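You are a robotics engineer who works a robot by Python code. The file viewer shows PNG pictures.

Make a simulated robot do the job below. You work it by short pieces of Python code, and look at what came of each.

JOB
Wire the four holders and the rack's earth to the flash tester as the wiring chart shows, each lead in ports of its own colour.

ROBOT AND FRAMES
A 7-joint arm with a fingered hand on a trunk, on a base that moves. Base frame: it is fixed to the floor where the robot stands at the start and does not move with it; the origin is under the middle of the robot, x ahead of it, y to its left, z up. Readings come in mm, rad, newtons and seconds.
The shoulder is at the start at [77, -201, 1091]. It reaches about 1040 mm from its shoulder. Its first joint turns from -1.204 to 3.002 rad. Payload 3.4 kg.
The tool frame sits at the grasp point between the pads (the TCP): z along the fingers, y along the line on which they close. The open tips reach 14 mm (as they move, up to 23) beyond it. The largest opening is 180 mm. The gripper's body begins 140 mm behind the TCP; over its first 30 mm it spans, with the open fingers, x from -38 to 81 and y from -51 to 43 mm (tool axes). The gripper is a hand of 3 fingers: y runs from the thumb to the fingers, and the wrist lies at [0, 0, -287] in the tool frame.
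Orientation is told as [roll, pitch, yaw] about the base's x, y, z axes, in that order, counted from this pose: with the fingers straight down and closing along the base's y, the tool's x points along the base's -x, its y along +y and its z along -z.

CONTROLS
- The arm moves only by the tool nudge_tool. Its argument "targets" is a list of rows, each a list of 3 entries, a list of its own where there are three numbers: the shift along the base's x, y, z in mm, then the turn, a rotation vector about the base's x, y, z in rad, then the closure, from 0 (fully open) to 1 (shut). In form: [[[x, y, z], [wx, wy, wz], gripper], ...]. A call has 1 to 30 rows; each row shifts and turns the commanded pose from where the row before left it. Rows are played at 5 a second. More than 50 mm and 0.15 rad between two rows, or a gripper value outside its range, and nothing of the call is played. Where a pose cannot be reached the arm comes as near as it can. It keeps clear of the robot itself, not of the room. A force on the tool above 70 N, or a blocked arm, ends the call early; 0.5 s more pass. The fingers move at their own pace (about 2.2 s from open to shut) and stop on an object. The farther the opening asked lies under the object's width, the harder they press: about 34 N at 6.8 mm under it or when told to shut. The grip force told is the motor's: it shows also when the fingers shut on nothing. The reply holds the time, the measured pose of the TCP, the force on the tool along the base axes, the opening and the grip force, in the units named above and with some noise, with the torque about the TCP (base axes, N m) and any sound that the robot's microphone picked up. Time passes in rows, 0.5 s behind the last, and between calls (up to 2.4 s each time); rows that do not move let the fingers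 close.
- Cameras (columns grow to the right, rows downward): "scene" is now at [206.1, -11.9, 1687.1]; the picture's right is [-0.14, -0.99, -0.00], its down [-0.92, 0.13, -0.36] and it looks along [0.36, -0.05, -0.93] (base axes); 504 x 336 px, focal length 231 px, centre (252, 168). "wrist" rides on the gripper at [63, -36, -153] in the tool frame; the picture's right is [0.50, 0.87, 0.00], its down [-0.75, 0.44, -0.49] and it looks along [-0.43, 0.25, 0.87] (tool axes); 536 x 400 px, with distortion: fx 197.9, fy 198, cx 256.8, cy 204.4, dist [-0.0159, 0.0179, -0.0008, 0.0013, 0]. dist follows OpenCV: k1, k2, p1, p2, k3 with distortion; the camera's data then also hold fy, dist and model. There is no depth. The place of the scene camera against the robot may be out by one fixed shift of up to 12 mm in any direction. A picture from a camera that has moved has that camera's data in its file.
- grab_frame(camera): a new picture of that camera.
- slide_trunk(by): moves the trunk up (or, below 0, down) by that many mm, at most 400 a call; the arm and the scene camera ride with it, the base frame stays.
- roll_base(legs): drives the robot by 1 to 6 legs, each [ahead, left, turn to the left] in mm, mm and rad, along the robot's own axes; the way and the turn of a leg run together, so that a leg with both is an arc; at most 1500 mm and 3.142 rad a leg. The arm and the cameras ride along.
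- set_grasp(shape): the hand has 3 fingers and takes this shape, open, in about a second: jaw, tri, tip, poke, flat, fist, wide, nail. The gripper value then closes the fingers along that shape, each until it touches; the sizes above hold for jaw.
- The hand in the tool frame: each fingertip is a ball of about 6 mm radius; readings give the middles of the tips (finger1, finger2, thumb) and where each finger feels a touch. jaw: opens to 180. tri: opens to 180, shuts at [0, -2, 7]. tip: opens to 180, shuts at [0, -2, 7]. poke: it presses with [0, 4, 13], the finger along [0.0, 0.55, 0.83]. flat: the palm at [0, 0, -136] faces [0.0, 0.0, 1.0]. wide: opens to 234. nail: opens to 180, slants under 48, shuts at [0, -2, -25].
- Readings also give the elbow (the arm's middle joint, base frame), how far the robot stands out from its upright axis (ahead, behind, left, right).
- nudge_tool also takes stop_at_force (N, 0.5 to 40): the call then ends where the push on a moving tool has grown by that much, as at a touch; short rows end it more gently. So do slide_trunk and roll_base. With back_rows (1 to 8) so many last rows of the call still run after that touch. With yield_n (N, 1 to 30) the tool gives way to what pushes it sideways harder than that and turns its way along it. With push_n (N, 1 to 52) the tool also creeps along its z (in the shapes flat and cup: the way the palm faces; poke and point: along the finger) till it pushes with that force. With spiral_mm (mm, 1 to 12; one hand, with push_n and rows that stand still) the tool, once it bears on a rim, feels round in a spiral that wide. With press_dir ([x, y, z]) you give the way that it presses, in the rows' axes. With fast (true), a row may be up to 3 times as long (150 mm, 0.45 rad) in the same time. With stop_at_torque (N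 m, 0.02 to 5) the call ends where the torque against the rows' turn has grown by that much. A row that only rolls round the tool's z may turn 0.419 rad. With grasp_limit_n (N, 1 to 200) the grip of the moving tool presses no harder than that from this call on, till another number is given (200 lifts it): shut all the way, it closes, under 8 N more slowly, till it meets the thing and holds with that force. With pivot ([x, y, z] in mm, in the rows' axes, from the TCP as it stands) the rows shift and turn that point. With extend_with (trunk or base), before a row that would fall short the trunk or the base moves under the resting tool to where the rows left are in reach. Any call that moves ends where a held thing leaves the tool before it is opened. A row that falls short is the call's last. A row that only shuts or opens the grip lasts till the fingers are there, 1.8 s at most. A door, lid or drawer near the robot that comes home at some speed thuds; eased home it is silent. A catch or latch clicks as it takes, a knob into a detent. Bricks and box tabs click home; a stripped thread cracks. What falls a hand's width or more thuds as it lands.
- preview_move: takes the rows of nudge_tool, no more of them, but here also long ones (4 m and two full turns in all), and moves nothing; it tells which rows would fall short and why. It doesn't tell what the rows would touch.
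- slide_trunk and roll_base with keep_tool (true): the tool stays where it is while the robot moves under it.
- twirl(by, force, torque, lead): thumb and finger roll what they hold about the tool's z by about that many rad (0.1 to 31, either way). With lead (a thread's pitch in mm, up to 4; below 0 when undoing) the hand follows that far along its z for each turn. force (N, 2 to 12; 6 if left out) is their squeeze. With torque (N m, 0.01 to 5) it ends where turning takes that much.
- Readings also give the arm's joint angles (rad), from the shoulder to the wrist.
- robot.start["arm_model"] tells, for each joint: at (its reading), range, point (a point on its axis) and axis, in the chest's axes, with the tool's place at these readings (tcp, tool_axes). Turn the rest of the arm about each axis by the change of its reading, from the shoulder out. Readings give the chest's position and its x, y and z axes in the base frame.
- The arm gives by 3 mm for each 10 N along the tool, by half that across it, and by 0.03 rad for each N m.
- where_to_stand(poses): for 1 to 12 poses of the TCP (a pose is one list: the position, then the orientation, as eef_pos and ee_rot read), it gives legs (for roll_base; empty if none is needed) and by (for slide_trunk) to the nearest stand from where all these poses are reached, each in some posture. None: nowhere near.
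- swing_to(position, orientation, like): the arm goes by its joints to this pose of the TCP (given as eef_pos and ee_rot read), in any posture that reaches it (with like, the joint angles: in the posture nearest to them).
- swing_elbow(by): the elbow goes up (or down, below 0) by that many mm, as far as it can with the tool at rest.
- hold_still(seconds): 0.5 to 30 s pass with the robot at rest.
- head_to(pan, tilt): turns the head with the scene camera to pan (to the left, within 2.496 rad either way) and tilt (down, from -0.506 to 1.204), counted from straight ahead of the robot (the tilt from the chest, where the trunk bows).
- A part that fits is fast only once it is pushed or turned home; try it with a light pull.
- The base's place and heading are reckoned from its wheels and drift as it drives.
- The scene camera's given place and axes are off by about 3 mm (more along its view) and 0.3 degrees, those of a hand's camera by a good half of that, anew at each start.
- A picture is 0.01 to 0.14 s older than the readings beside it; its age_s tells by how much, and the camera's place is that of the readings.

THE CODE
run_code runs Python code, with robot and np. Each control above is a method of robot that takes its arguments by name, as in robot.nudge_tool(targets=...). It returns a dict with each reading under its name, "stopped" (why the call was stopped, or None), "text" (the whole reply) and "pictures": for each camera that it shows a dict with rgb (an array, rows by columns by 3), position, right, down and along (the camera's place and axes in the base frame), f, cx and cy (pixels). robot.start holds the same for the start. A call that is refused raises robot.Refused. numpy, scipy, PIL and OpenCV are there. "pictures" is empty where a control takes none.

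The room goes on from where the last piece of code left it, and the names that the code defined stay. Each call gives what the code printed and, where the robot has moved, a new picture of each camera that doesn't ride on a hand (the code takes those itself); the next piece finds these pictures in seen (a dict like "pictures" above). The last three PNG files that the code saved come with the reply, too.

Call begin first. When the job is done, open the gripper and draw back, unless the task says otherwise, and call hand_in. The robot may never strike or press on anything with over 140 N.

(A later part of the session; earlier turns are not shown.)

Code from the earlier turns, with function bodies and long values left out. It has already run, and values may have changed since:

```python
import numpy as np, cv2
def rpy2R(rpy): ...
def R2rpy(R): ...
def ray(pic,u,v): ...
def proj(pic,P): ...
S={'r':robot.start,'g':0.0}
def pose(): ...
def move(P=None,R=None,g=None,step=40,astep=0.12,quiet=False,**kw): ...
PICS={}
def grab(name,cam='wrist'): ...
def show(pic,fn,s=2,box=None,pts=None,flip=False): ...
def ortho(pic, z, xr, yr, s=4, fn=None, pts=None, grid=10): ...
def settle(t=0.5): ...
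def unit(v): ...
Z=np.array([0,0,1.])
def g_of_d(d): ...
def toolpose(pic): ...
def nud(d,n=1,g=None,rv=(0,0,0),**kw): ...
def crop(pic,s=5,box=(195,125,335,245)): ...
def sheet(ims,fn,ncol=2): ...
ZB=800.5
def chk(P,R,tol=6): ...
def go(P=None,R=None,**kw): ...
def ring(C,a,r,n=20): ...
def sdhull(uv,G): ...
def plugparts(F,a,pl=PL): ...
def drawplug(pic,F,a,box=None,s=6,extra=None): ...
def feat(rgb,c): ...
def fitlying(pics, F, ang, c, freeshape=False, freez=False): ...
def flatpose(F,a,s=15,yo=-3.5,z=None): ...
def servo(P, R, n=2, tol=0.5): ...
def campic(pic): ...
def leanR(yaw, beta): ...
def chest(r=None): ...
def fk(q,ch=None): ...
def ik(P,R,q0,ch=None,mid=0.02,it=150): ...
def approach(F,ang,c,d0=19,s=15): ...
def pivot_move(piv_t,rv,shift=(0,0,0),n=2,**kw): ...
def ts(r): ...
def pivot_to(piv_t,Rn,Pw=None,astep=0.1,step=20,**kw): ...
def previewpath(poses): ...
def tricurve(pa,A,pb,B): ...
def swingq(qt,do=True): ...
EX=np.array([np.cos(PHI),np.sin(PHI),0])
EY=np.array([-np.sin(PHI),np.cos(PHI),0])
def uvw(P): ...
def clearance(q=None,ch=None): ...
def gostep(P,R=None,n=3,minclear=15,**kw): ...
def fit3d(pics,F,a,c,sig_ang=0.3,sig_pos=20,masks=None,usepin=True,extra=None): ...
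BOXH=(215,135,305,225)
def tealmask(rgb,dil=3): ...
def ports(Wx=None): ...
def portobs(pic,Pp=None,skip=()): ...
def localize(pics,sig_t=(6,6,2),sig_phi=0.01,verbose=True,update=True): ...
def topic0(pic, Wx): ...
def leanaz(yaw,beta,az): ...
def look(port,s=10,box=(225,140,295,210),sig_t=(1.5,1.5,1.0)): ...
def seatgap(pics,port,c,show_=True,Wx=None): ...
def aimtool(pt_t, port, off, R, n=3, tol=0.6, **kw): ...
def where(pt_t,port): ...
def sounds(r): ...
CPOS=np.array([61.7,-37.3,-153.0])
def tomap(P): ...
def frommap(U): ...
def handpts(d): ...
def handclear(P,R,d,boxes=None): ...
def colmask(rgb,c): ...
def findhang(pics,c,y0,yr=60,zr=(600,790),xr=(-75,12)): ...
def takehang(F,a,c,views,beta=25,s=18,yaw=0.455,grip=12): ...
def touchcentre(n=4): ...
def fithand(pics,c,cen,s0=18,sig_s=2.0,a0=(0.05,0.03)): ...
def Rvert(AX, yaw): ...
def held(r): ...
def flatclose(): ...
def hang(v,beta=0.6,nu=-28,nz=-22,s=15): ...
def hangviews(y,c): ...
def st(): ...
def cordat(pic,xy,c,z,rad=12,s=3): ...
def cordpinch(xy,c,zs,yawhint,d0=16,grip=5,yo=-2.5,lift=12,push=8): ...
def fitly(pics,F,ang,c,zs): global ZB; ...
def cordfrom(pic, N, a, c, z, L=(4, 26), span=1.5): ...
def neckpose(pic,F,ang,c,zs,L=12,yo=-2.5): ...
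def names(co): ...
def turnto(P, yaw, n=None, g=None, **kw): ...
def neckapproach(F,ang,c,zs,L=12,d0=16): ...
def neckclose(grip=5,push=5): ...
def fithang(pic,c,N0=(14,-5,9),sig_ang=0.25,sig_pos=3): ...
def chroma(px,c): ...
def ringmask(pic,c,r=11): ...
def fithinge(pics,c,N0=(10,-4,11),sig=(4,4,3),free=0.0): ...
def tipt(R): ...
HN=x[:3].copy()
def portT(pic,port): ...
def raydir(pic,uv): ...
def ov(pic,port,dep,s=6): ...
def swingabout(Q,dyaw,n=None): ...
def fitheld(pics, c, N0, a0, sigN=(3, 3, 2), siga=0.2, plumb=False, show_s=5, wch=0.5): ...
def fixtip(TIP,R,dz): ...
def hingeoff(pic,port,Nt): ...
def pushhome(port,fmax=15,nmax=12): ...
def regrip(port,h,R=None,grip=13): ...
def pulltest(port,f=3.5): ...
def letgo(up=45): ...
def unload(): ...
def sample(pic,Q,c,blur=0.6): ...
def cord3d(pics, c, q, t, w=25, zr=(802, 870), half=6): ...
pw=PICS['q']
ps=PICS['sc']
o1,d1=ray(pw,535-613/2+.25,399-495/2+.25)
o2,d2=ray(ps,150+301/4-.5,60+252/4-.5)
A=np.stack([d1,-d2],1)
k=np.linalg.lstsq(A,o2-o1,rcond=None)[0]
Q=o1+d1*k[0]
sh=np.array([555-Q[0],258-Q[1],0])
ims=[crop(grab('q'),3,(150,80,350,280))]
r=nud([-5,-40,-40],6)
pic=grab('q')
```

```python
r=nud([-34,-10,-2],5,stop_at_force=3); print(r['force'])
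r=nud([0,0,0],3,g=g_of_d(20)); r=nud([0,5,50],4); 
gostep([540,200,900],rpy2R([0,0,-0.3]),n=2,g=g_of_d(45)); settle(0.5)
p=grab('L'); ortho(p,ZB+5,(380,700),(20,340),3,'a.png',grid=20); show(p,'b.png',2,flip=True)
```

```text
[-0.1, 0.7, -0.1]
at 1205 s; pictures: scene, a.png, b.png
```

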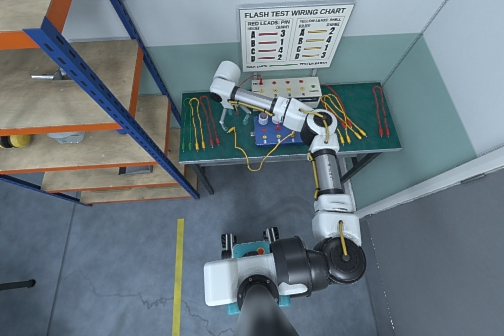

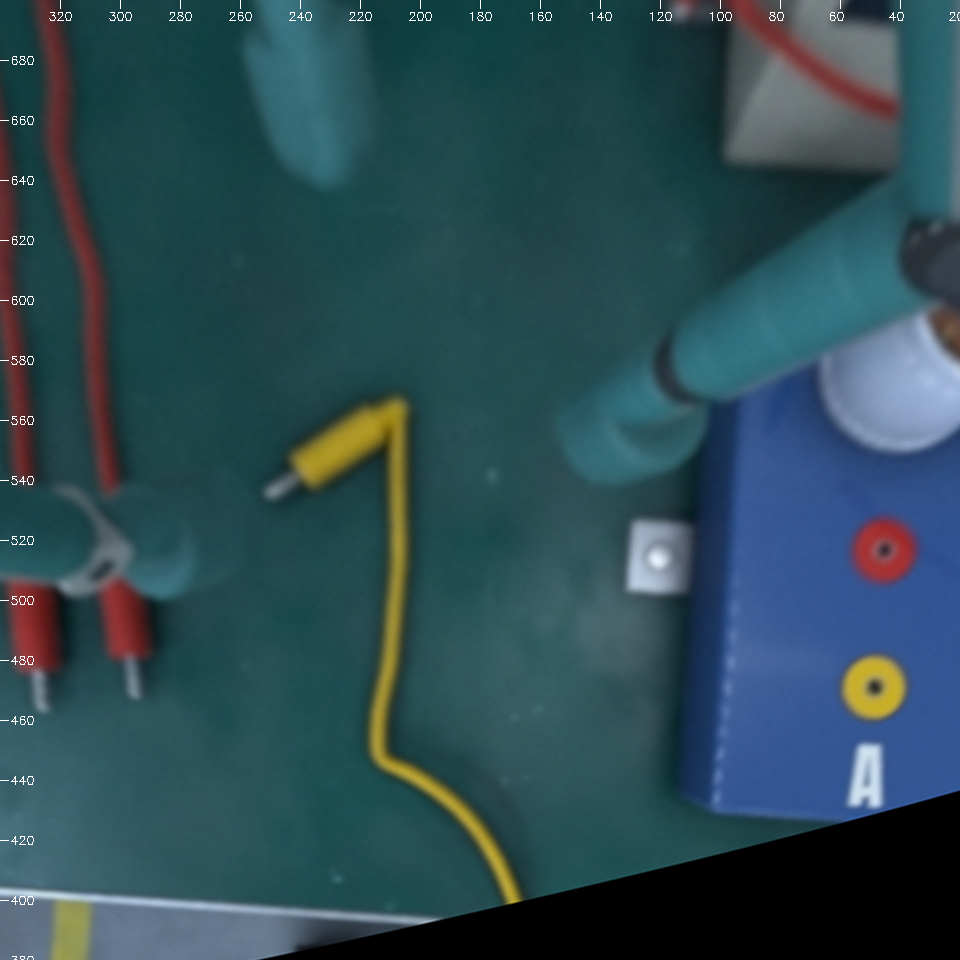

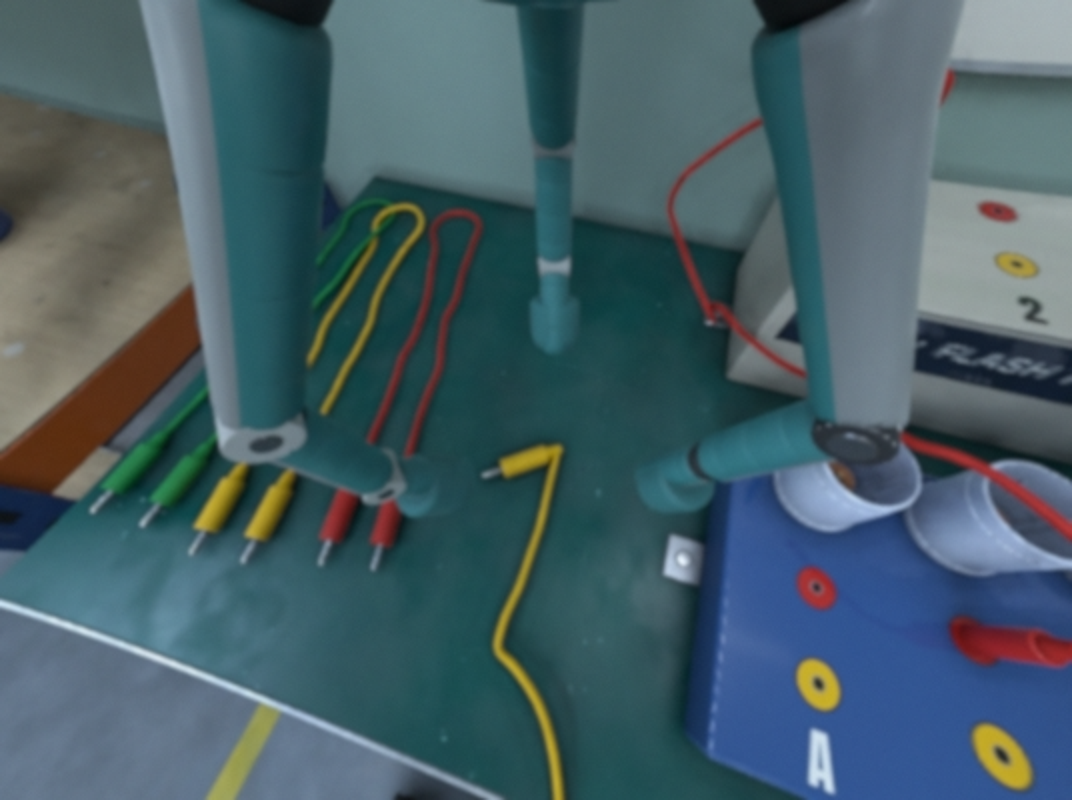

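```python
F,a,ims=approach([544,239],2.17,'y')
r,im2=flatclose(); ims=[cv2.resize(i_,(450,450)) for i_ in ims]+im2
if held(r):
    Nn=np.array([545,240,0]); h=0.45
    P,R=pose(); y0=R2rpy(R)[2]; Pn=Nn+25*np.array([np.cos(h),np.sin(h),0]); Pn[2]=P[2]
    r=turnto(Pn,h-np.pi,n=20); ts(r); ims.append(crop(grab('q'),5,BOXH))
sheet(ims,'o.png',3); pic=grab('q'); ortho(pic,ZB+8,(420,680),(120,380),3,'a.png',grid=20); st()
```

```text
far fit [542.492 239.023   2.126] 0.48
near fit [542.903 239.033   2.142] 0.41
err [0.514 1.161 2.938]
eef_pos [554.0, 228.1, 814.7] | ee_rot [0.001, -0.004, -0.997] | force [0.1, -0.3, 0.1] | torque [-0.02, 0.0, -0.02] | width 27.4 | grip_force 0.1 | fingertips [[16.8, 10.2, 5.9], [-16.1, 9.3, 6.8], [0.9, -18.7, 7.3]] | touch [None, [-15.5, 10.7, 14.9], None] | stopped stopped in row 10: the force on the tool changed by as much as was asked; the commanded pose now lies on the row's line, as far along as the tool got
err [ 2.07   1.921 -0.987]
F [0.1, -0.3, 2.6] w 10.5 gf 3.3 tips [[6, 6, 8], [-6, 4, 6], [0, -16, 8]] touch [[4.8, -0.2, 6.8], [-6.0, 1.2, 8.6], [0.2, -12.4, 8.4]] 
F [-0.1, -0.8, -0.1] w 11.0 gf 2.8 tips [[6, 6, 8], [-6, 4, 6], [0, -15, 7]] touch [[4.7, 0.4, 7.7], [-4.8, 1.1, 7.5], [-0.1, -12.0, 8.2]] 
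F [0.3, 0.5, -0.4] w 11.0 gf 3.1 tips [[6, 6, 8], [-6, 4, 6], [0, -15, 7]] touch [[5.1, 1.0, 7.8], [-5.1, 1.0, 8.2], [-0.5, -11.8, 7.8]] 
tcp [569.0, 250.8, 822.0] [-0.005, -0.004, -2.693] elbow [270.5, 30.7, 1139.7] q [1.368, -0.005, -1.454, 0.927, 1.306, -1.515, 2.039] chest [-115.2, 198.3, 1230.4] base [-132.0, 198.7, -0.008] out [765.0, 286.0, 270.0, 271.0] clr (123, 'bench', 4) F [0.3, 0.5, -0.4]
at 1221 s; pictures: scene, o.png, a.png
```

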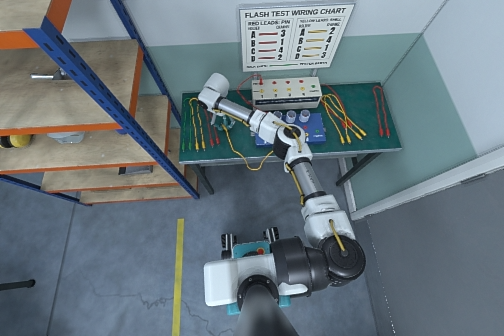

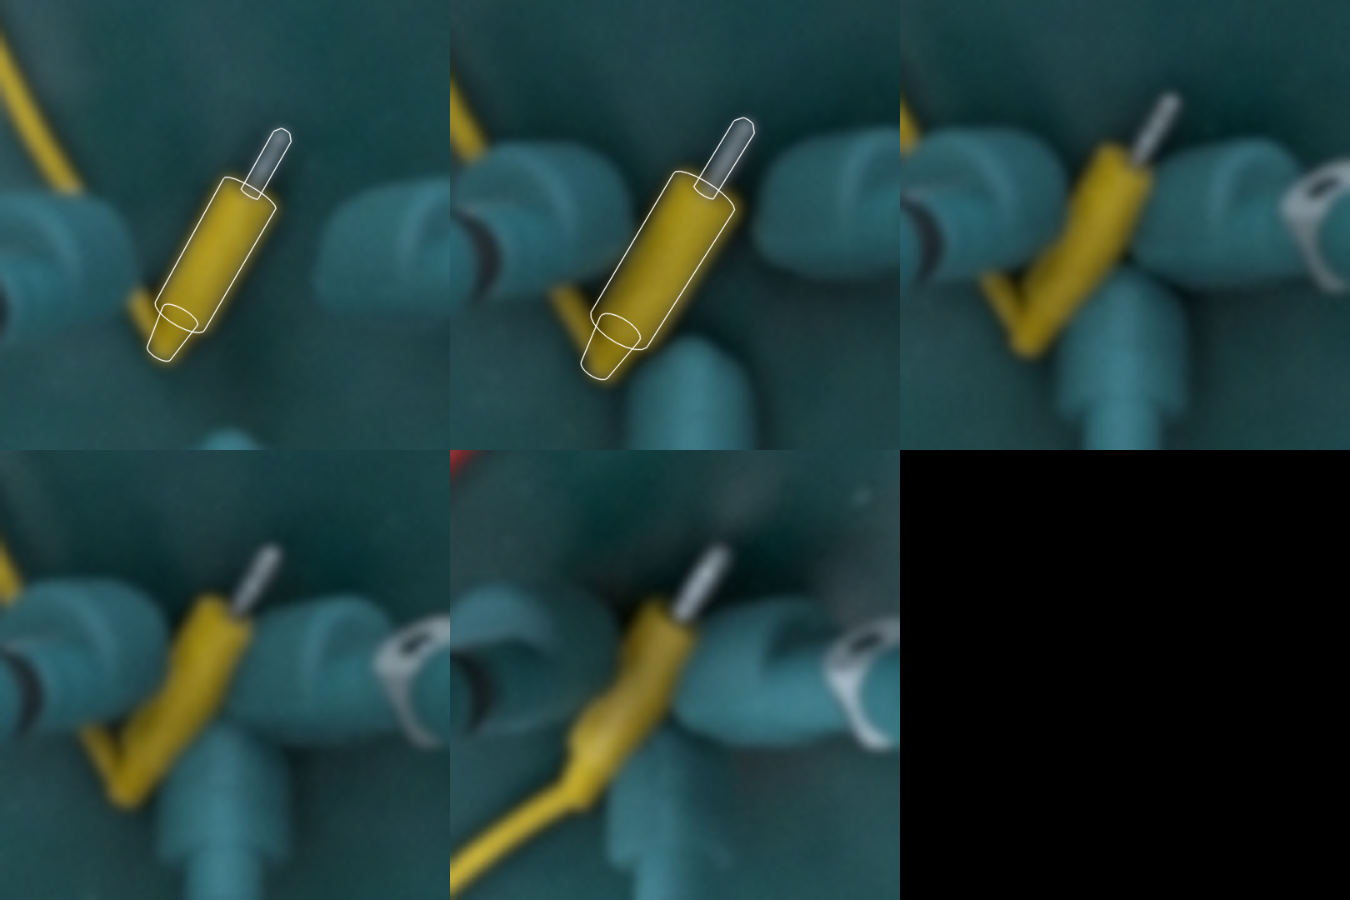

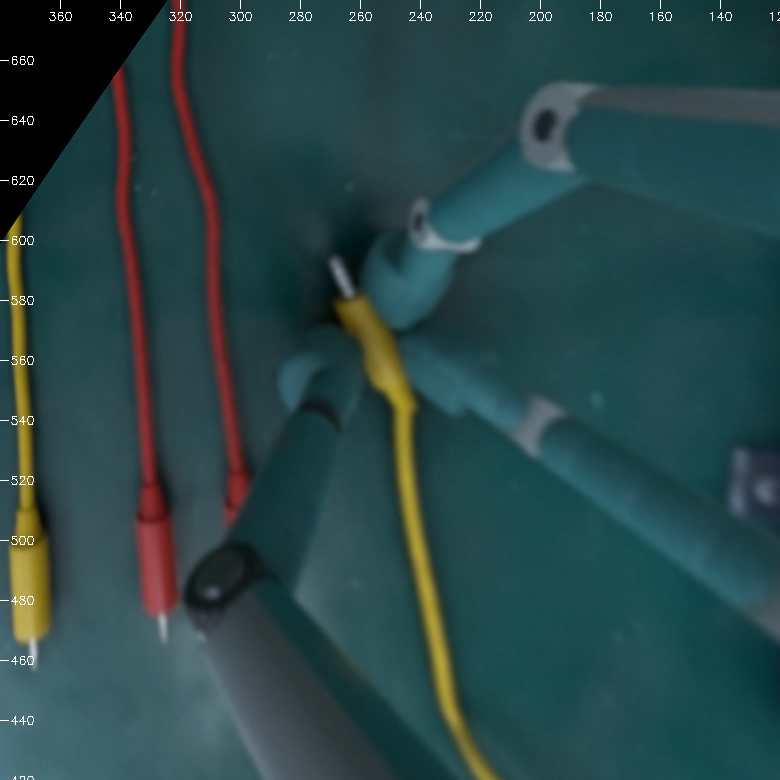

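```python
r=nud([0,0,-12],12,stop_at_force=2); print(r['force'],r['stopped'],pose()[0])
P,R=pose(); Fq=P+R@np.array([15,-5,8]); ang=np.arctan2(R[1,0],R[0,0])
nud([0,0,1],2,g=g_of_d(17)); nud([0,0,30],3); nud(-R[:,0]*20+Z*15,2,g=g_of_d(30))
r,ims=neckapproach(Fq,ang,'y',ZB); st()
sheet(ims,'o.png',2)
```

```text
[0.1, 0.2, 1.3] stopped in row 11: the force on the tool changed by as much as was asked; the commanded pose now lies on the row's line, as far along as the tool got [567.  252.1 815.3]
plug [580.818 261.385 807.   ] 0.33 e 0.27 neck [543.015 248.31  807.   ] yaw -2.8
plug [581.746 262.083 807.   ] 0.33 e 0.31 neck [543.9   249.132 807.   ] yaw -2.8
err [-2.332  0.472  4.369]
eef_pos [528.3, 241.8, 815.6] | ee_rot [0.004, 0.007, -2.809] | force [-0.3, 0.5, 1.5] | torque [-0.01, -0.02, 0.0] | width 19.7 | grip_force 0.0 | fingertips [[13.3, 8.0, 6.6], [-14.4, 7.3, 6.7], [0.3, -17.1, 7.3]] | touch [None, None, [-1.8, -19.0, 14.9]] | stopped stopped in row 11: the force on the tool changed by as much as was asked; the commanded pose now lies on the row's line, as far along as the tool got
err [-1.349  0.052 -0.986]
tcp [528.3, 241.8, 815.6] [0.004, 0.007, -2.809] elbow [271.5, -22.3, 1126.8] q [1.337, 0.131, -1.471, 1.229, 1.278, -1.534, 2.32] chest [-115.1, 198.2, 1228.5] base [-132.1, 198.7, -0.008] out [731.0, 286.0, 270.0, 296.0] clr (116, 'bench', 4) F [-0.3, 0.5, 1.5]
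at 1234 s; pictures: scene, o.png
```

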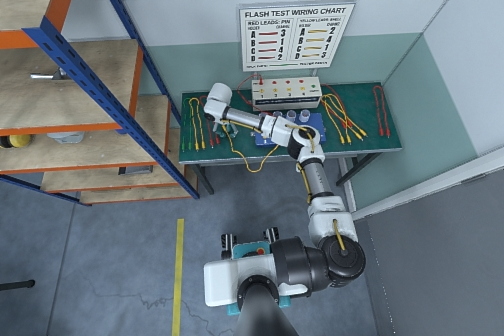

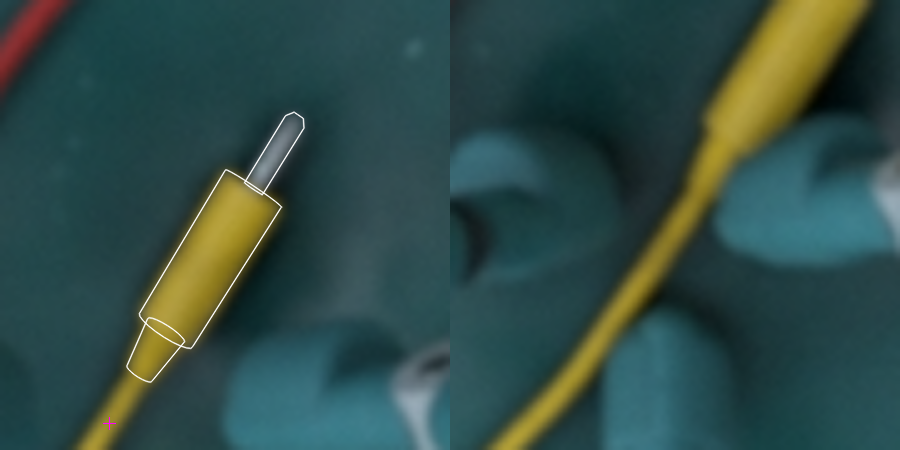

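```python
r,ims=neckclose()
r=nud([0,0,75],8); ts(r); ims.append(crop(grab('q'),5,BOXH))
sheet(ims,'o.png',3)
tips=np.array(r['fingertips']); print(tips)
if tips[0,0]-tips[1,0]>11:
    turnto([520,180,1020],-1.7,n=14); turnto([520,60,1200],-0.52,n=14); st(); settle(1)
    show(grab('q'),'a.png',2,flip=True); show(grab('sc','scene'),'b.png',4,box=(170,30,350,190))
```

```text
F [-0.8, 0.1, 5.6] w 20.3 gf 0.1 tips [[13, 8, 7], [-14, 7, 7], [1, -16, 7]] touch [[15.0, 8.1, 14.9], [-14.4, 6.1, 14.2], [-1.1, -17.9, 14.6]] 
F [-1.9, 1.9, 7.9] w 0.3 gf 0.1 tips [[7, 4, 8], [-6, 4, 8], [0, -9, 9]] touch [[6.6, 4.6, 16.6], None, [-1.5, -10.0, 16.4]] 
F [-0.7, -0.4, 0.8] w 0.3 gf 5.1 tips [[5, 3, 9], [-4, 4, 8], [-1, -7, 8]] touch None 
F [-0.2, -0.2, 0.1] w 0.3 gf 4.1 tips [[5, 3, 9], [-4, 4, 8], [-1, -7, 8]] touch None 
[[ 5.4  3.3  9. ]
 [-4.5  3.5  7.8]
 [-0.9 -6.6  7.6]]
at 1240 s; pictures: scene, o.png
```

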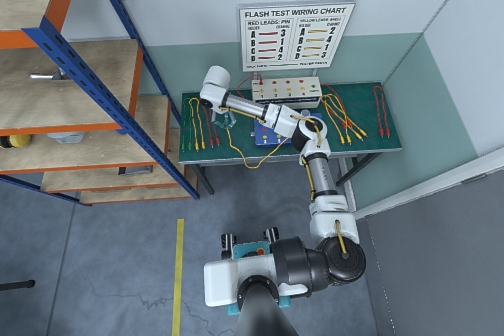

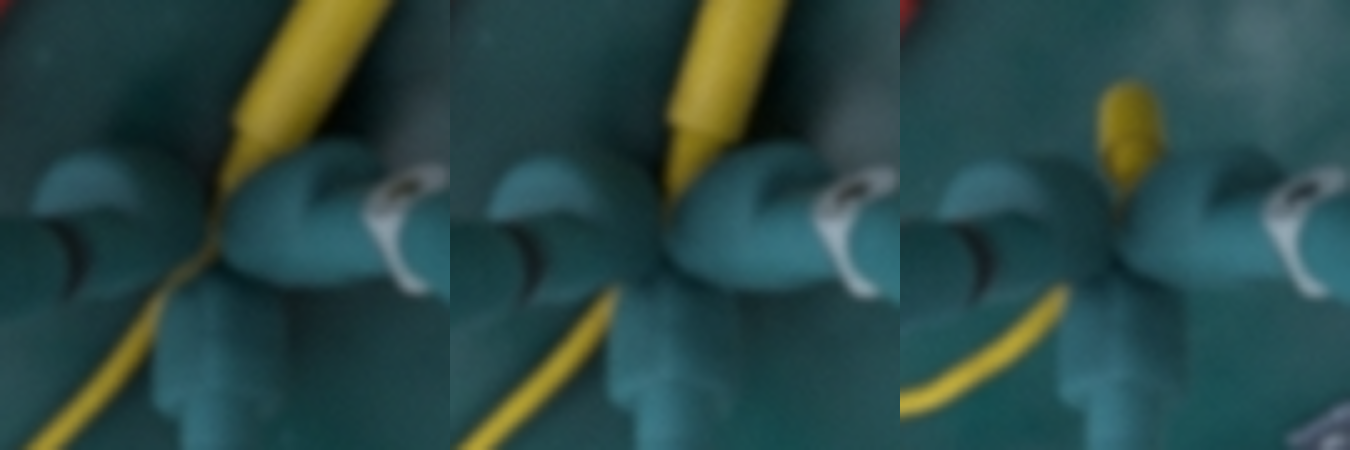

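```python
r=settle(2); ims=[crop(grab('q'),5,BOXH)]
r=turnto([520,200,930],-1.7,n=14); ts(r); ims.append(crop(grab('q'),5,BOXH))
r=turnto([520,200,1000],-0.52,n=14); r=settle(2); ts(r); ims.append(crop(grab('q'),5,BOXH))
sheet(ims,'o.png',3); show(grab('q'),'a.png',2,flip=True)
```

```text
F [0.0, 0.2, -0.3] w 0.3 gf 5.5 tips [[6, 5, 8], [-4, 4, 8], [-1, -7, 8]] touch None 
F [-0.7, -0.4, -0.6] w 0.3 gf 4.9 tips [[5, 4, 8], [-4, 4, 8], [-1, -7, 8]] touch None
at 1251 s; pictures: scene, o.png, a.png
```

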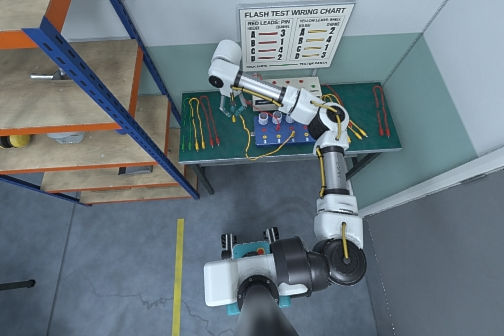

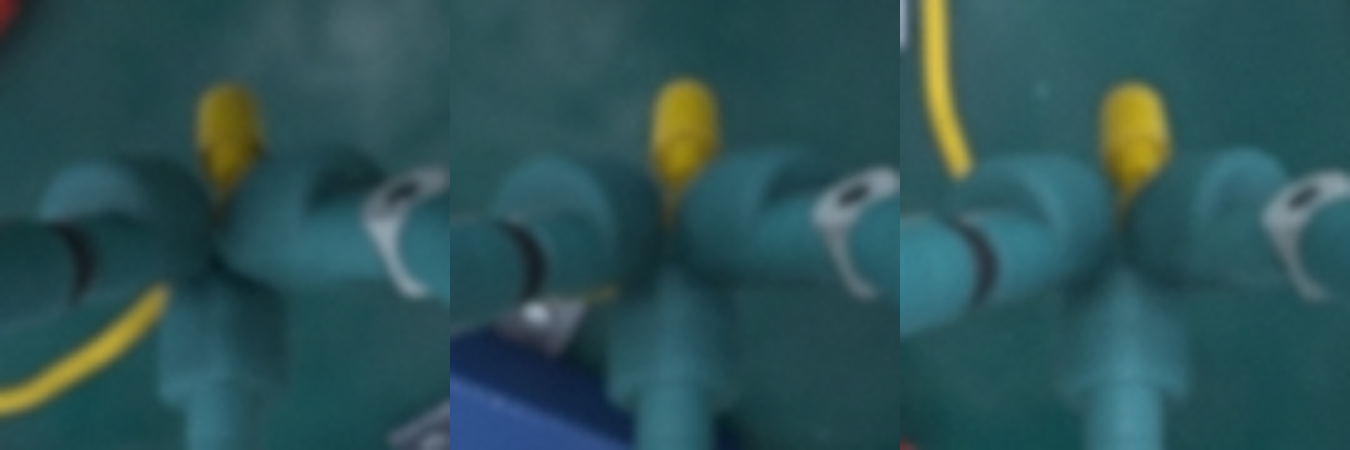

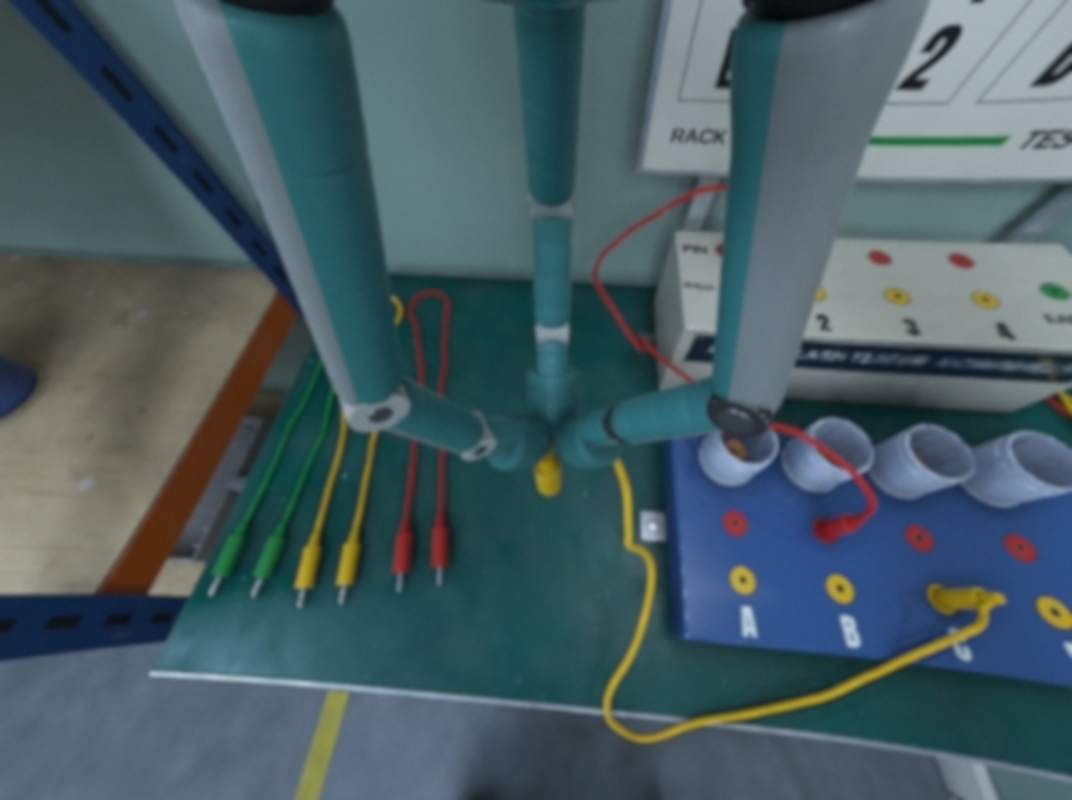

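```python
R=leanaz(-0.52,0.2,np.pi)
gostep([520,100,1180],R,n=2,step=20); gostep([540,-40,1260],R,n=2,step=20); settle(1); st()
ims=[cv2.resize(grab('q')['rgb'][::-1,::-1].copy(),None,fx=1.5,fy=1.5)]
R=leanaz(-0.52,0.4,np.pi)
gostep([640,-10,1130],R,n=2,step=15); gostep([665,20,1010],R,n=2,step=15); settle(1.5); st()
ims.append(cv2.resize(grab('q')['rgb'][::-1,::-1].copy(),None,fx=1.5,fy=1.5)); sheet(ims,'a.png',2)
show(grab('sc','scene'),'b.png',4,box=(170,30,350,190))
```

```text
tcp [539.3, -42.5, 1256.6] [0.102, -0.167, -0.531] elbow [189.2, -200.7, 1382.7] q [2.103, 0.625, -1.513, 1.361, 1.758, -1.838, -0.286] chest [-115.7, 195.1, 1227.6] base [-132.0, 198.7, -0.008] out [721.0, 287.0, 270.0, 481.0] clr (234, 'wall', 4) F [0.0, 0.2, 0.0]
tcp [664.7, 17.9, 1011.6] [0.205, -0.348, -0.552] elbow [240.7, -180.0, 1269.0] q [1.805, 0.559, -1.731, 1.426, 1.41, -1.269, -0.154] chest [-111.9, 194.9, 1212.5] base [-132.0, 198.7, -0.008] out [829.0, 287.0, 270.0, 461.0] clr (117, 'chart', 4) F [0.5, 0.2, -0.7]
at 1268 s; pictures: scene, a.png, b.png
```

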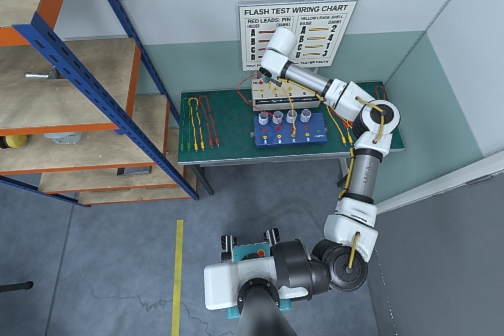

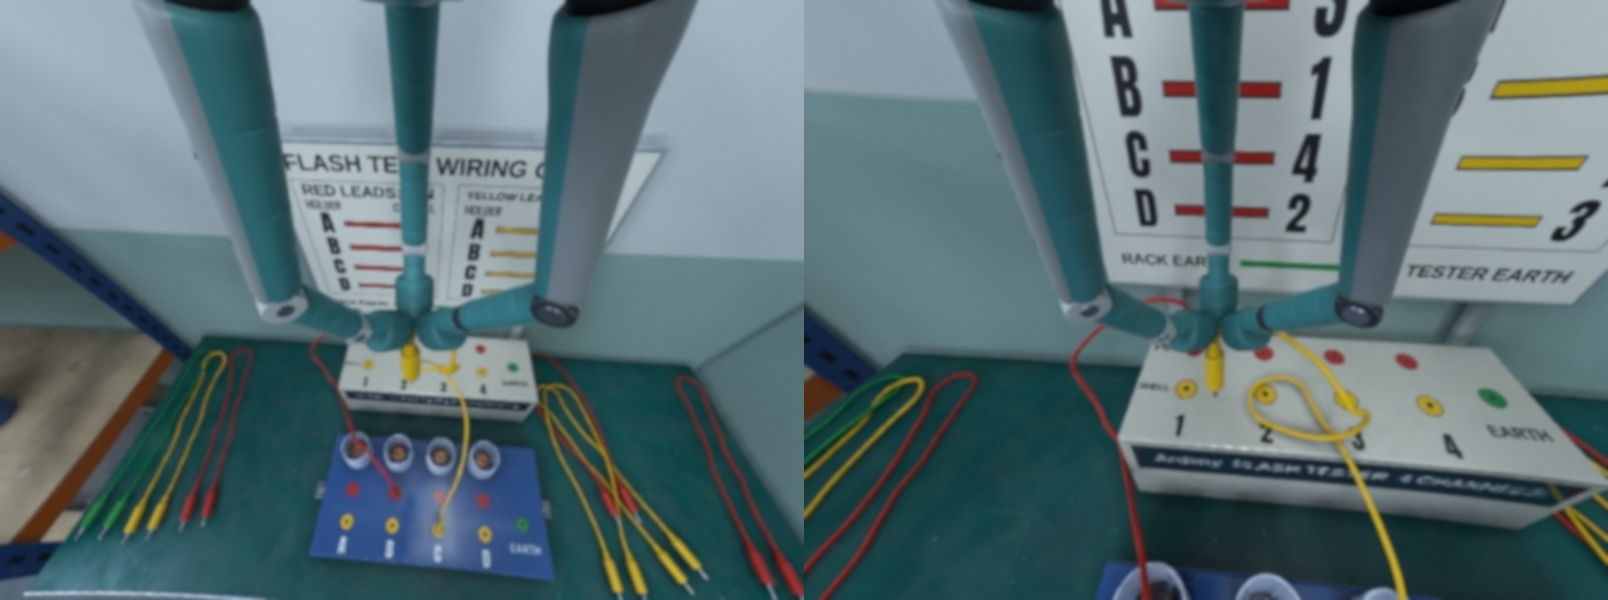

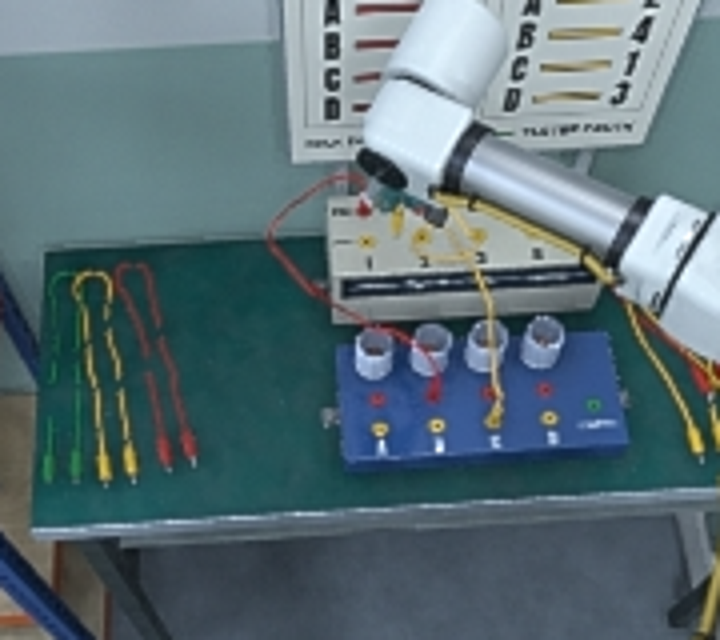

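```python
R=leanaz(-0.52,0.2,np.pi)
gostep([610,90,1010],R,n=1,step=12,stop_at_force=3); gostep([590,200,990],R,n=1,step=12,stop_at_force=3); settle(1)
ims=[cv2.resize(grab('q')['rgb'][::-1,::-1].copy(),None,fx=1.5,fy=1.5)]
gostep([600,170,930],R,n=1,step=12,stop_at_force=3); gostep([625,110,990],R,n=1,step=12,stop_at_force=3)
R=leanaz(-0.52,0.35,np.pi); gostep([680,45,985],R,n=1,step=12,stop_at_force=3); settle(1.5); st()
ims.append(cv2.resize(grab('q')['rgb'][::-1,::-1].copy(),None,fx=1.5,fy=1.5)); sheet(ims,'a.png',2)
show(grab('sc','scene'),'b.png',4,box=(170,30,350,190))
```

```text
tcp [680.9, 44.4, 982.1] [0.173, -0.312, -0.548] elbow [260.4, -136.8, 1254.4] q [1.698, 0.436, -1.686, 1.251, 1.393, -1.283, -0.202] chest [-114.0, 195.3, 1227.7] base [-132.0, 198.7, -0.008] out [849.0, 286.0, 270.0, 416.0] clr (95, 'chart', 4) F [-0.4, 0.6, 0.3]
at 1291 s; pictures: scene, a.png, b.png
```

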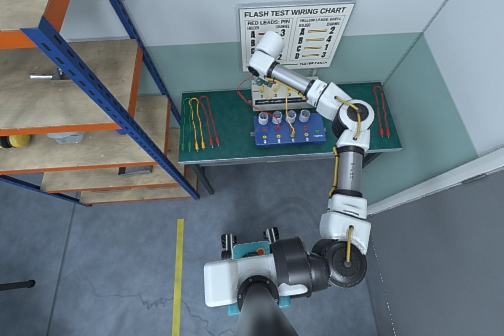

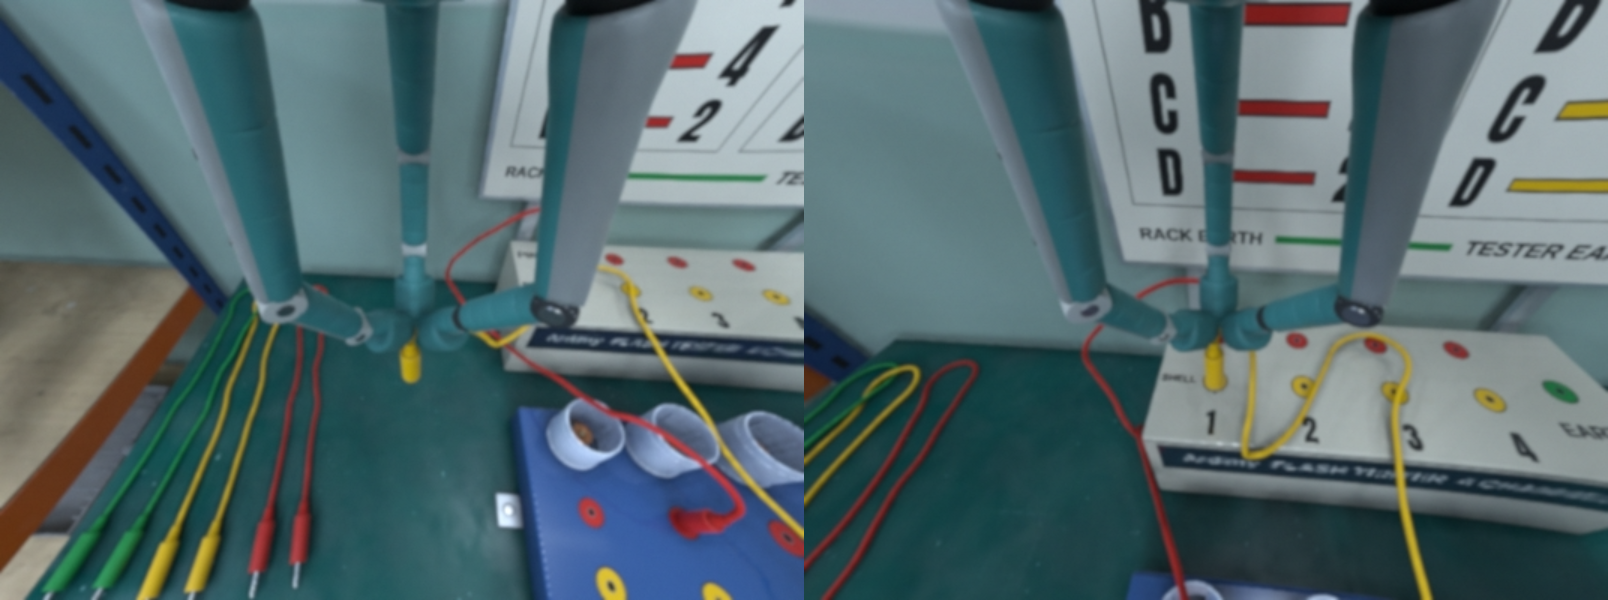

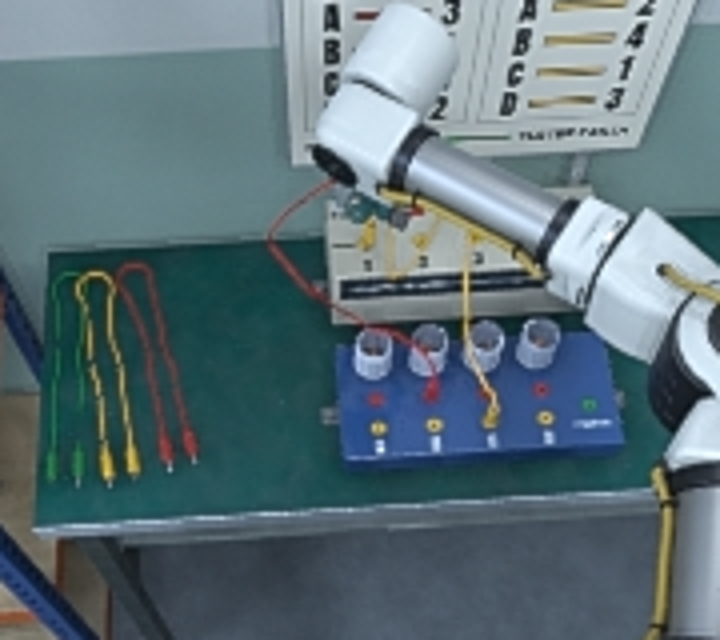

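```python
from scipy.ndimage import map_coordinates
def frontedge(pic,c,u0,v0,span=7):
    # sub-pixel row of the plug's front edge near (u0,v0), and its column 6 rows further in
    f=chroma(pic['rgb'],c).astype(np.float32)
    vs=np.arange(v0-span,v0+span+4,0.1); cols=np.arange(-9,9.01,0.1)
    row=np.mean([map_coordinates(f,[np.full(len(cols),v0+k),u0+cols],order=1) for k in (5,6,7,8)],0); wgt=np.clip(row-(row.max()*0.5+np.percentile(row,10)*0.5),0,None); uc=u0+(cols*wgt).sum()/wgt.sum()
    pr=np.mean([map_coordinates(f,[vs,np.full(len(vs),uc+k)],order=1) for k in (-2.5,-1.5,0,1.5,2.5)],0); lo=pr[:15].mean(); hi=pr[-30:].mean(); i=np.where(pr<(lo+hi)/2)[0][-1]
    return uc,vs[i]
def hangfront(pic,HN):
    p_,R_=toolpose(pic); F=p_+R_@HN-40*Z; uv=proj(pic,ring(F,-Z,6,48)); i=np.argmin(uv[:,1]); return proj(pic,F)[0][0],uv[i,1]
def touchcal(port,c,R,off,z0=5,maxover=1.8):
    global HN
    tip=lambda: HN+pose()[1].T@(-Z*54)
    d,pic=aimtool(tip(),port,off+Z*(z0+6),R,n=2,tol=1); settle(1.5); pic=grab('q')
    x,e,ims=fithinge([pic],c,N0=HN,sig=(6,6,0.02)); HN=x[:3].copy(); print('hinge',HN.round(1),round(e,2))
    d,pic=aimtool(tip(),port,off+Z*z0,R,n=1,tol=1); settle(1.0); d,pic=where(tip(),port); u0,v0=hangfront(pic,HN); ref=np.array(frontedge(pic,c,u0,v0)); print('model',round(u0,1),round(v0,1),'seen',ref.round(1)); log=[]
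    for i in range(14):
        r=nud([0,0,-1.2],2); r=settle(0.5); d,pic=where(tip(),port); e=np.array(frontedge(pic,c,*ref))-ref; log.append([d[2],*e,r['force'][2]]); print(np.round(log[-1],2))
        if np.hypot(*e)>0.9 or r['force'][2]>1.8: break
    ims.append(crop(pic,5,(215,110,305,200)))
    return np.array(log),ims
HN=np.array([14,-5,12.]); Rl=leanaz(-0.52,0.35,np.pi)
log,ims=touchcal('1y','y',Rl,EY*19-EX*14)
r=nud([0,0,7],3); sheet(ims,'o.png',2)
```

```text
hinge [12.3 -2.9 12. ] 0.53
model 261.9 139.9 seen [262.2 140.4]
[ 4.35  0.01 -0.1  -0.3 ]
[ 2.51 -0.06 -0.1   0.8 ]
[ 1.96 -0.11 -0.1  -0.3 ]
[ 2.04 -0.08 -0.   -0.3 ]
[-0.53 -0.06 -0.1  -0.1 ]
[-1.6  -0.09 -0.1   0.2 ]
[-2.43 -0.15 -0.1  -0.9 ]
[-4.21  0.69  0.2   0.3 ]
[-4.91  0.36  0.5   0.4 ]
[-6.66 -0.02  1.7   0.6 ]
at 1310 s; pictures: scene, o.png
```

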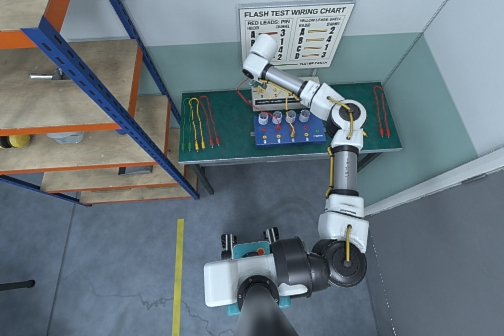

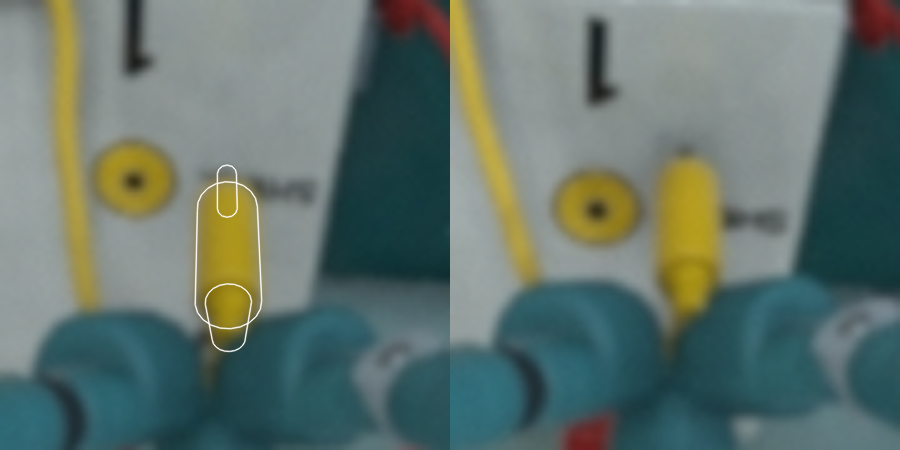

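```python
def refit(c,dz):
    global HN
    R=pose()[1]; rt=unit(HN-CPOS); tp=HN+R.T@(-Z*54); tp2=fixtip(tp,R,dz); HN=tp2+R.T@(Z*54)
    settle(1.0); pic=grab('q'); x,e,ims=fithinge([pic],c,N0=HN,sig=(6,6,0.02)); print('hinge',HN.round(1),'->',x[:3].round(1),round(e,2)); HN=x[:3].copy(); return ims
def ringcrop(pic,port,s=8,h=25):
    c0=np.round(proj(pic,portT(pic,port))[0]).astype(int); return crop(pic,s,(c0[0]-h,c0[1]-h//2-3,c0[0]+h,c0[1]+2*h-h//2-3))
def drop(port,R,zs=(1,-1,-2.5,-4,-5.5),z0=4):
    tip=lambda: HN+pose()[1].T@(-Z*54)
    d,pic=aimtool(tip(),port,Z*(z0+3),R,n=1,tol=1); d,pic=aimtool(tip(),port,Z*z0,R,n=4,tol=0.4); settle(1.0); d,pic=where(tip(),port); print(d.round(2)); ims=[ringcrop(pic,port)]
    for z_ in zs:
        r=nud([-d[0]*.7,-d[1]*.7,z_-d[2]],2); r=settle(0.5); d,pic=where(tip(),port); print(d.round(2),r['force']); ims.append(ringcrop(pic,port))
        if r['force'][2]>1.8: break
    return r,d,pic,ims
nud([0,0,4],2); refit('y',3.5)
r,d,pic,ims=drop('1y',Rl); sheet(ims,'o.png',3)
```

```text
hinge [12.9 -3.3  8. ] -> [12.7 -3.3  8. ] 0.57
[-0.15 -0.22  4.79]
[0.09 0.86 1.91] [-0.7, 0.8, 0.6]
[ 1.16  0.46 -0.76] [-0.9, -0.2, 0.4]
[ 0.13 -0.59 -3.23] [-0.4, -0.3, 1.0]
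[-0.61 -0.05 -4.89] [-0.3, -0.4, 0.0]
[-0.46  0.47 -5.34] [-0.8, -0.9, 1.1]
at 1323 s; pictures: scene, o.png
```

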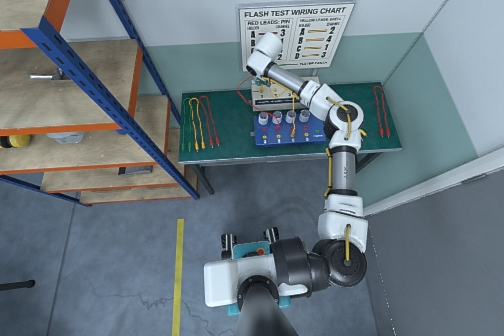

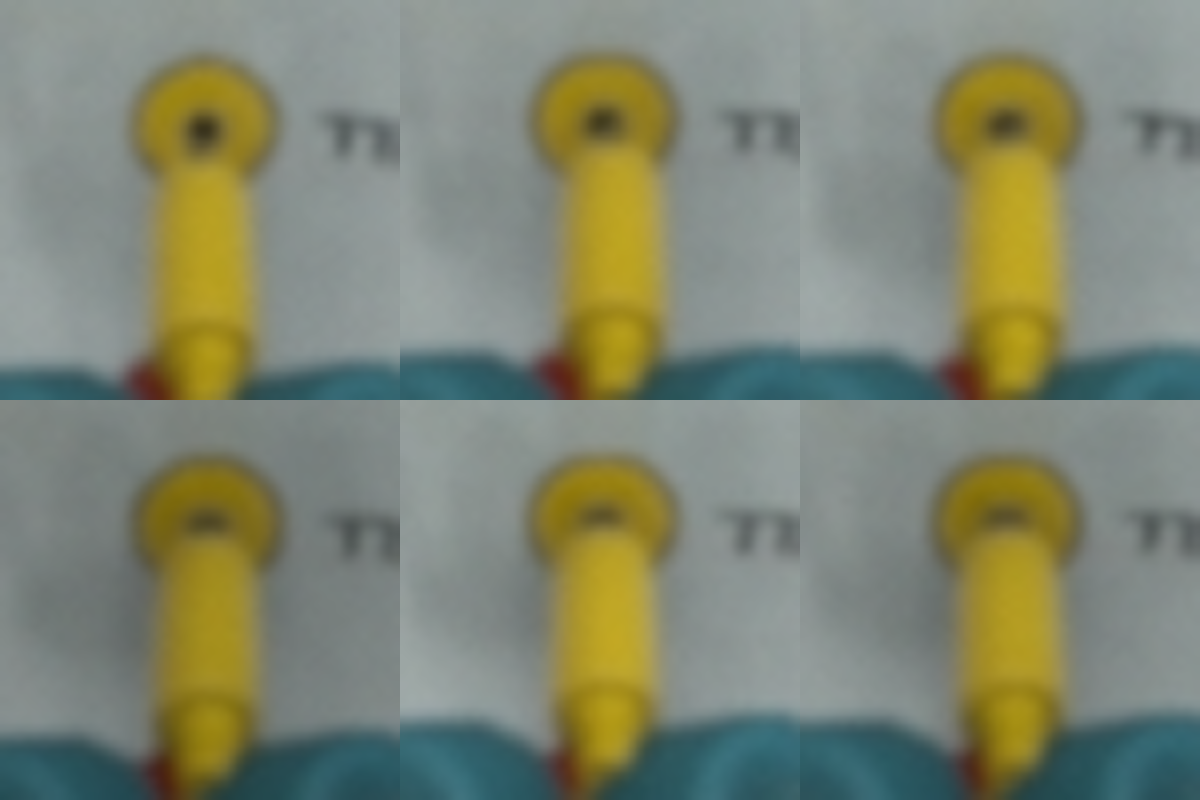

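```python
def pressin(port,fmax=4.5,n=7,dep=7,bias=(0,0)):
    tip=lambda: HN+pose()[1].T@(-Z*54)
    d,pic=where(tip(),port); ims=[ov(pic,port,4)]
    for i in range(n):
        r=nud([(bias[0]-d[0])*.7,(bias[1]-d[1])*.7,-2.8],3,stop_at_force=3); r=settle(0.5); d,pic=where(tip(),port); print(d.round(1),r['force'],r.get('touch')); ims.append(ov(pic,port,dep))
        if r['force'][2]>fmax: break
    return r,d,pic,ims
r,d,pic,ims=pressin('1y',n=5); sheet(ims,'o.png',3)
```

```text
[-0.2  0.7 -7.3] [0.0, -0.5, 1.2] None
[  0.5  -0.4 -10.7] [-0.4, 0.5, 1.2] None
[  0.4   0.2 -13. ] [-0.5, 0.4, 2.4] None
[ -1.3  -0.2 -15.2] [0.3, 0.1, 1.3] [[7.3, 0.6, 8.6], None, None]
[  1.7  -1.  -17.8] [0.5, -0.3, 3.3] [[6.7, 1.0, 8.0], None, None]
at 1331 s; pictures: scene, o.png
```

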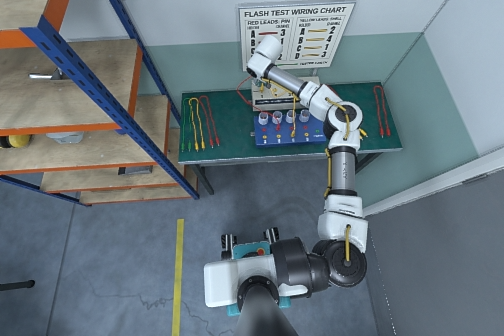

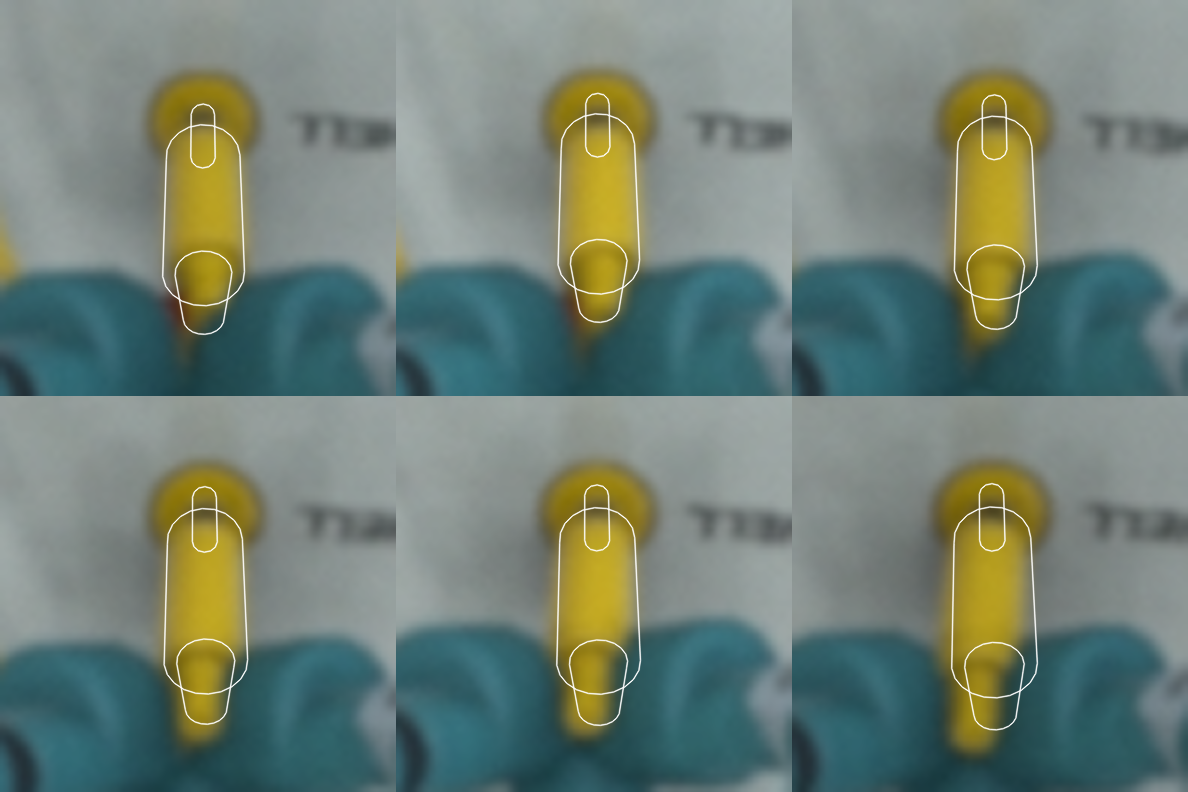

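```python
def necktop(pic,c,port,dep=4.5):
    T=portT(pic,port); H=T+Z*(54-dep); u0,v0=proj(pic,H)[0]
    px=pic['rgb'].astype(np.float32); f=cv2.GaussianBlur(chroma(px,c).astype(np.float32),(0,0),0.5)
    if c=='g': f=cv2.GaussianBlur((px[...,1]-px[...,2]).astype(np.float32),(0,0),0.5)
    us=np.arange(u0-8,u0+8,0.2); vs=np.arange(v0-9,v0+11,0.2); U,V=np.meshgrid(us,vs); g=map_coordinates(f,[V,U],order=1)
    lo=np.percentile(g[-25:],30); hi=np.percentile(g[15:45].max(1),50); m=g>lo+(hi-lo)*0.55
    from scipy.ndimage import label
    lab,n=label(m); k=np.bincount(lab[:20].ravel(),minlength=n+1); k[0]=0; m=lab==np.argmax(k)
    rows=np.where(m.sum(1)>=12)[0]; ve=vs[rows[-1]]; sel=m&(V>ve-5)&(V<ve-1); uc=U[sel].mean(); vc=ve-2.6
    dr=raydir(pic,(uc,vc)); Q=pic['position']+dr*(H[2]-pic['position'][2])/dr[2]
    return (Q-H)[:2],(uc,vc)
def ov2(pic,port,dep,uv):
    T=portT(pic,port); c0=proj(pic,T+Z*22)[0].astype(int); box=(c0[0]-33,c0[1]-31,c0[0]+33,c0[1]+35); im=drawplug(pic,T+Z*(14-dep),-Z,box=box,s=6)
    cv2.drawMarker(im,(int((uv[0]-box[0]+.5)*6),int((uv[1]-box[1]+.5)*6)),(255,0,255),cv2.MARKER_CROSS,12,1); return im
def pressup(port,c,fmax=6,n=6,dep=4.5):
    r=S['r']; pic=grab('q'); ims=[]; z0=None
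    for i in range(n+1):
        o,uv=necktop(pic,c,port,dep); h=(toolpose(pic)[0]-portT(pic,port))[2]; print(i,'off',o.round(1),'h',round(h,1),r['force'],r.get('touch')); ims.append(ov2(pic,port,dep,uv))
        n_=np.linalg.norm(o)
        if i==n or (r['force'][2]>fmax and n_<3.5) or n_>9: break
        sh=-o*0.8*min(1,4/max(n_,1e-6)); r=nud([*sh,-2.2 if n_<2.5 else -0.7],3,stop_at_force=4); r=settle(0.5); pic=grab('q')
    return r,pic,ims
r,pic,ims=pressup('1y','y',n=5); sheet(ims,'o.png',3)
```

```text
0 off [ 0.7 -2.8] h 48.1 [0.5, -0.3, 3.3] [[6.7, 1.0, 8.0], None, None]
1 off [0.2 0.3] h 47.4 [0.7, 0.0, 3.8] [[6.6, 1.0, 8.6], None, [1.1, -3.9, 7.5]]
2 off [-3.1 -0.1] h 44.6 [0.9, -0.5, 3.6] [[6.5, 1.3, 8.2], None, [3.1, -4.8, 7.9]]
3 off [-1.1 -0.6] h 44.7 [0.4, 0.7, 2.3] [[7.0, 0.7, 8.0], None, None]
4 off [-0.7  0. ] h 44.1 [0.3, -0.4, 4.0] [[7.1, 1.3, 7.2], None, None]
5 off [-0.4 -0.1] h 43.9 [-0.1, 0.4, 4.1] [[7.3, 1.4, 6.7], None, None]
at 1338 s; pictures: scene, o.png
```

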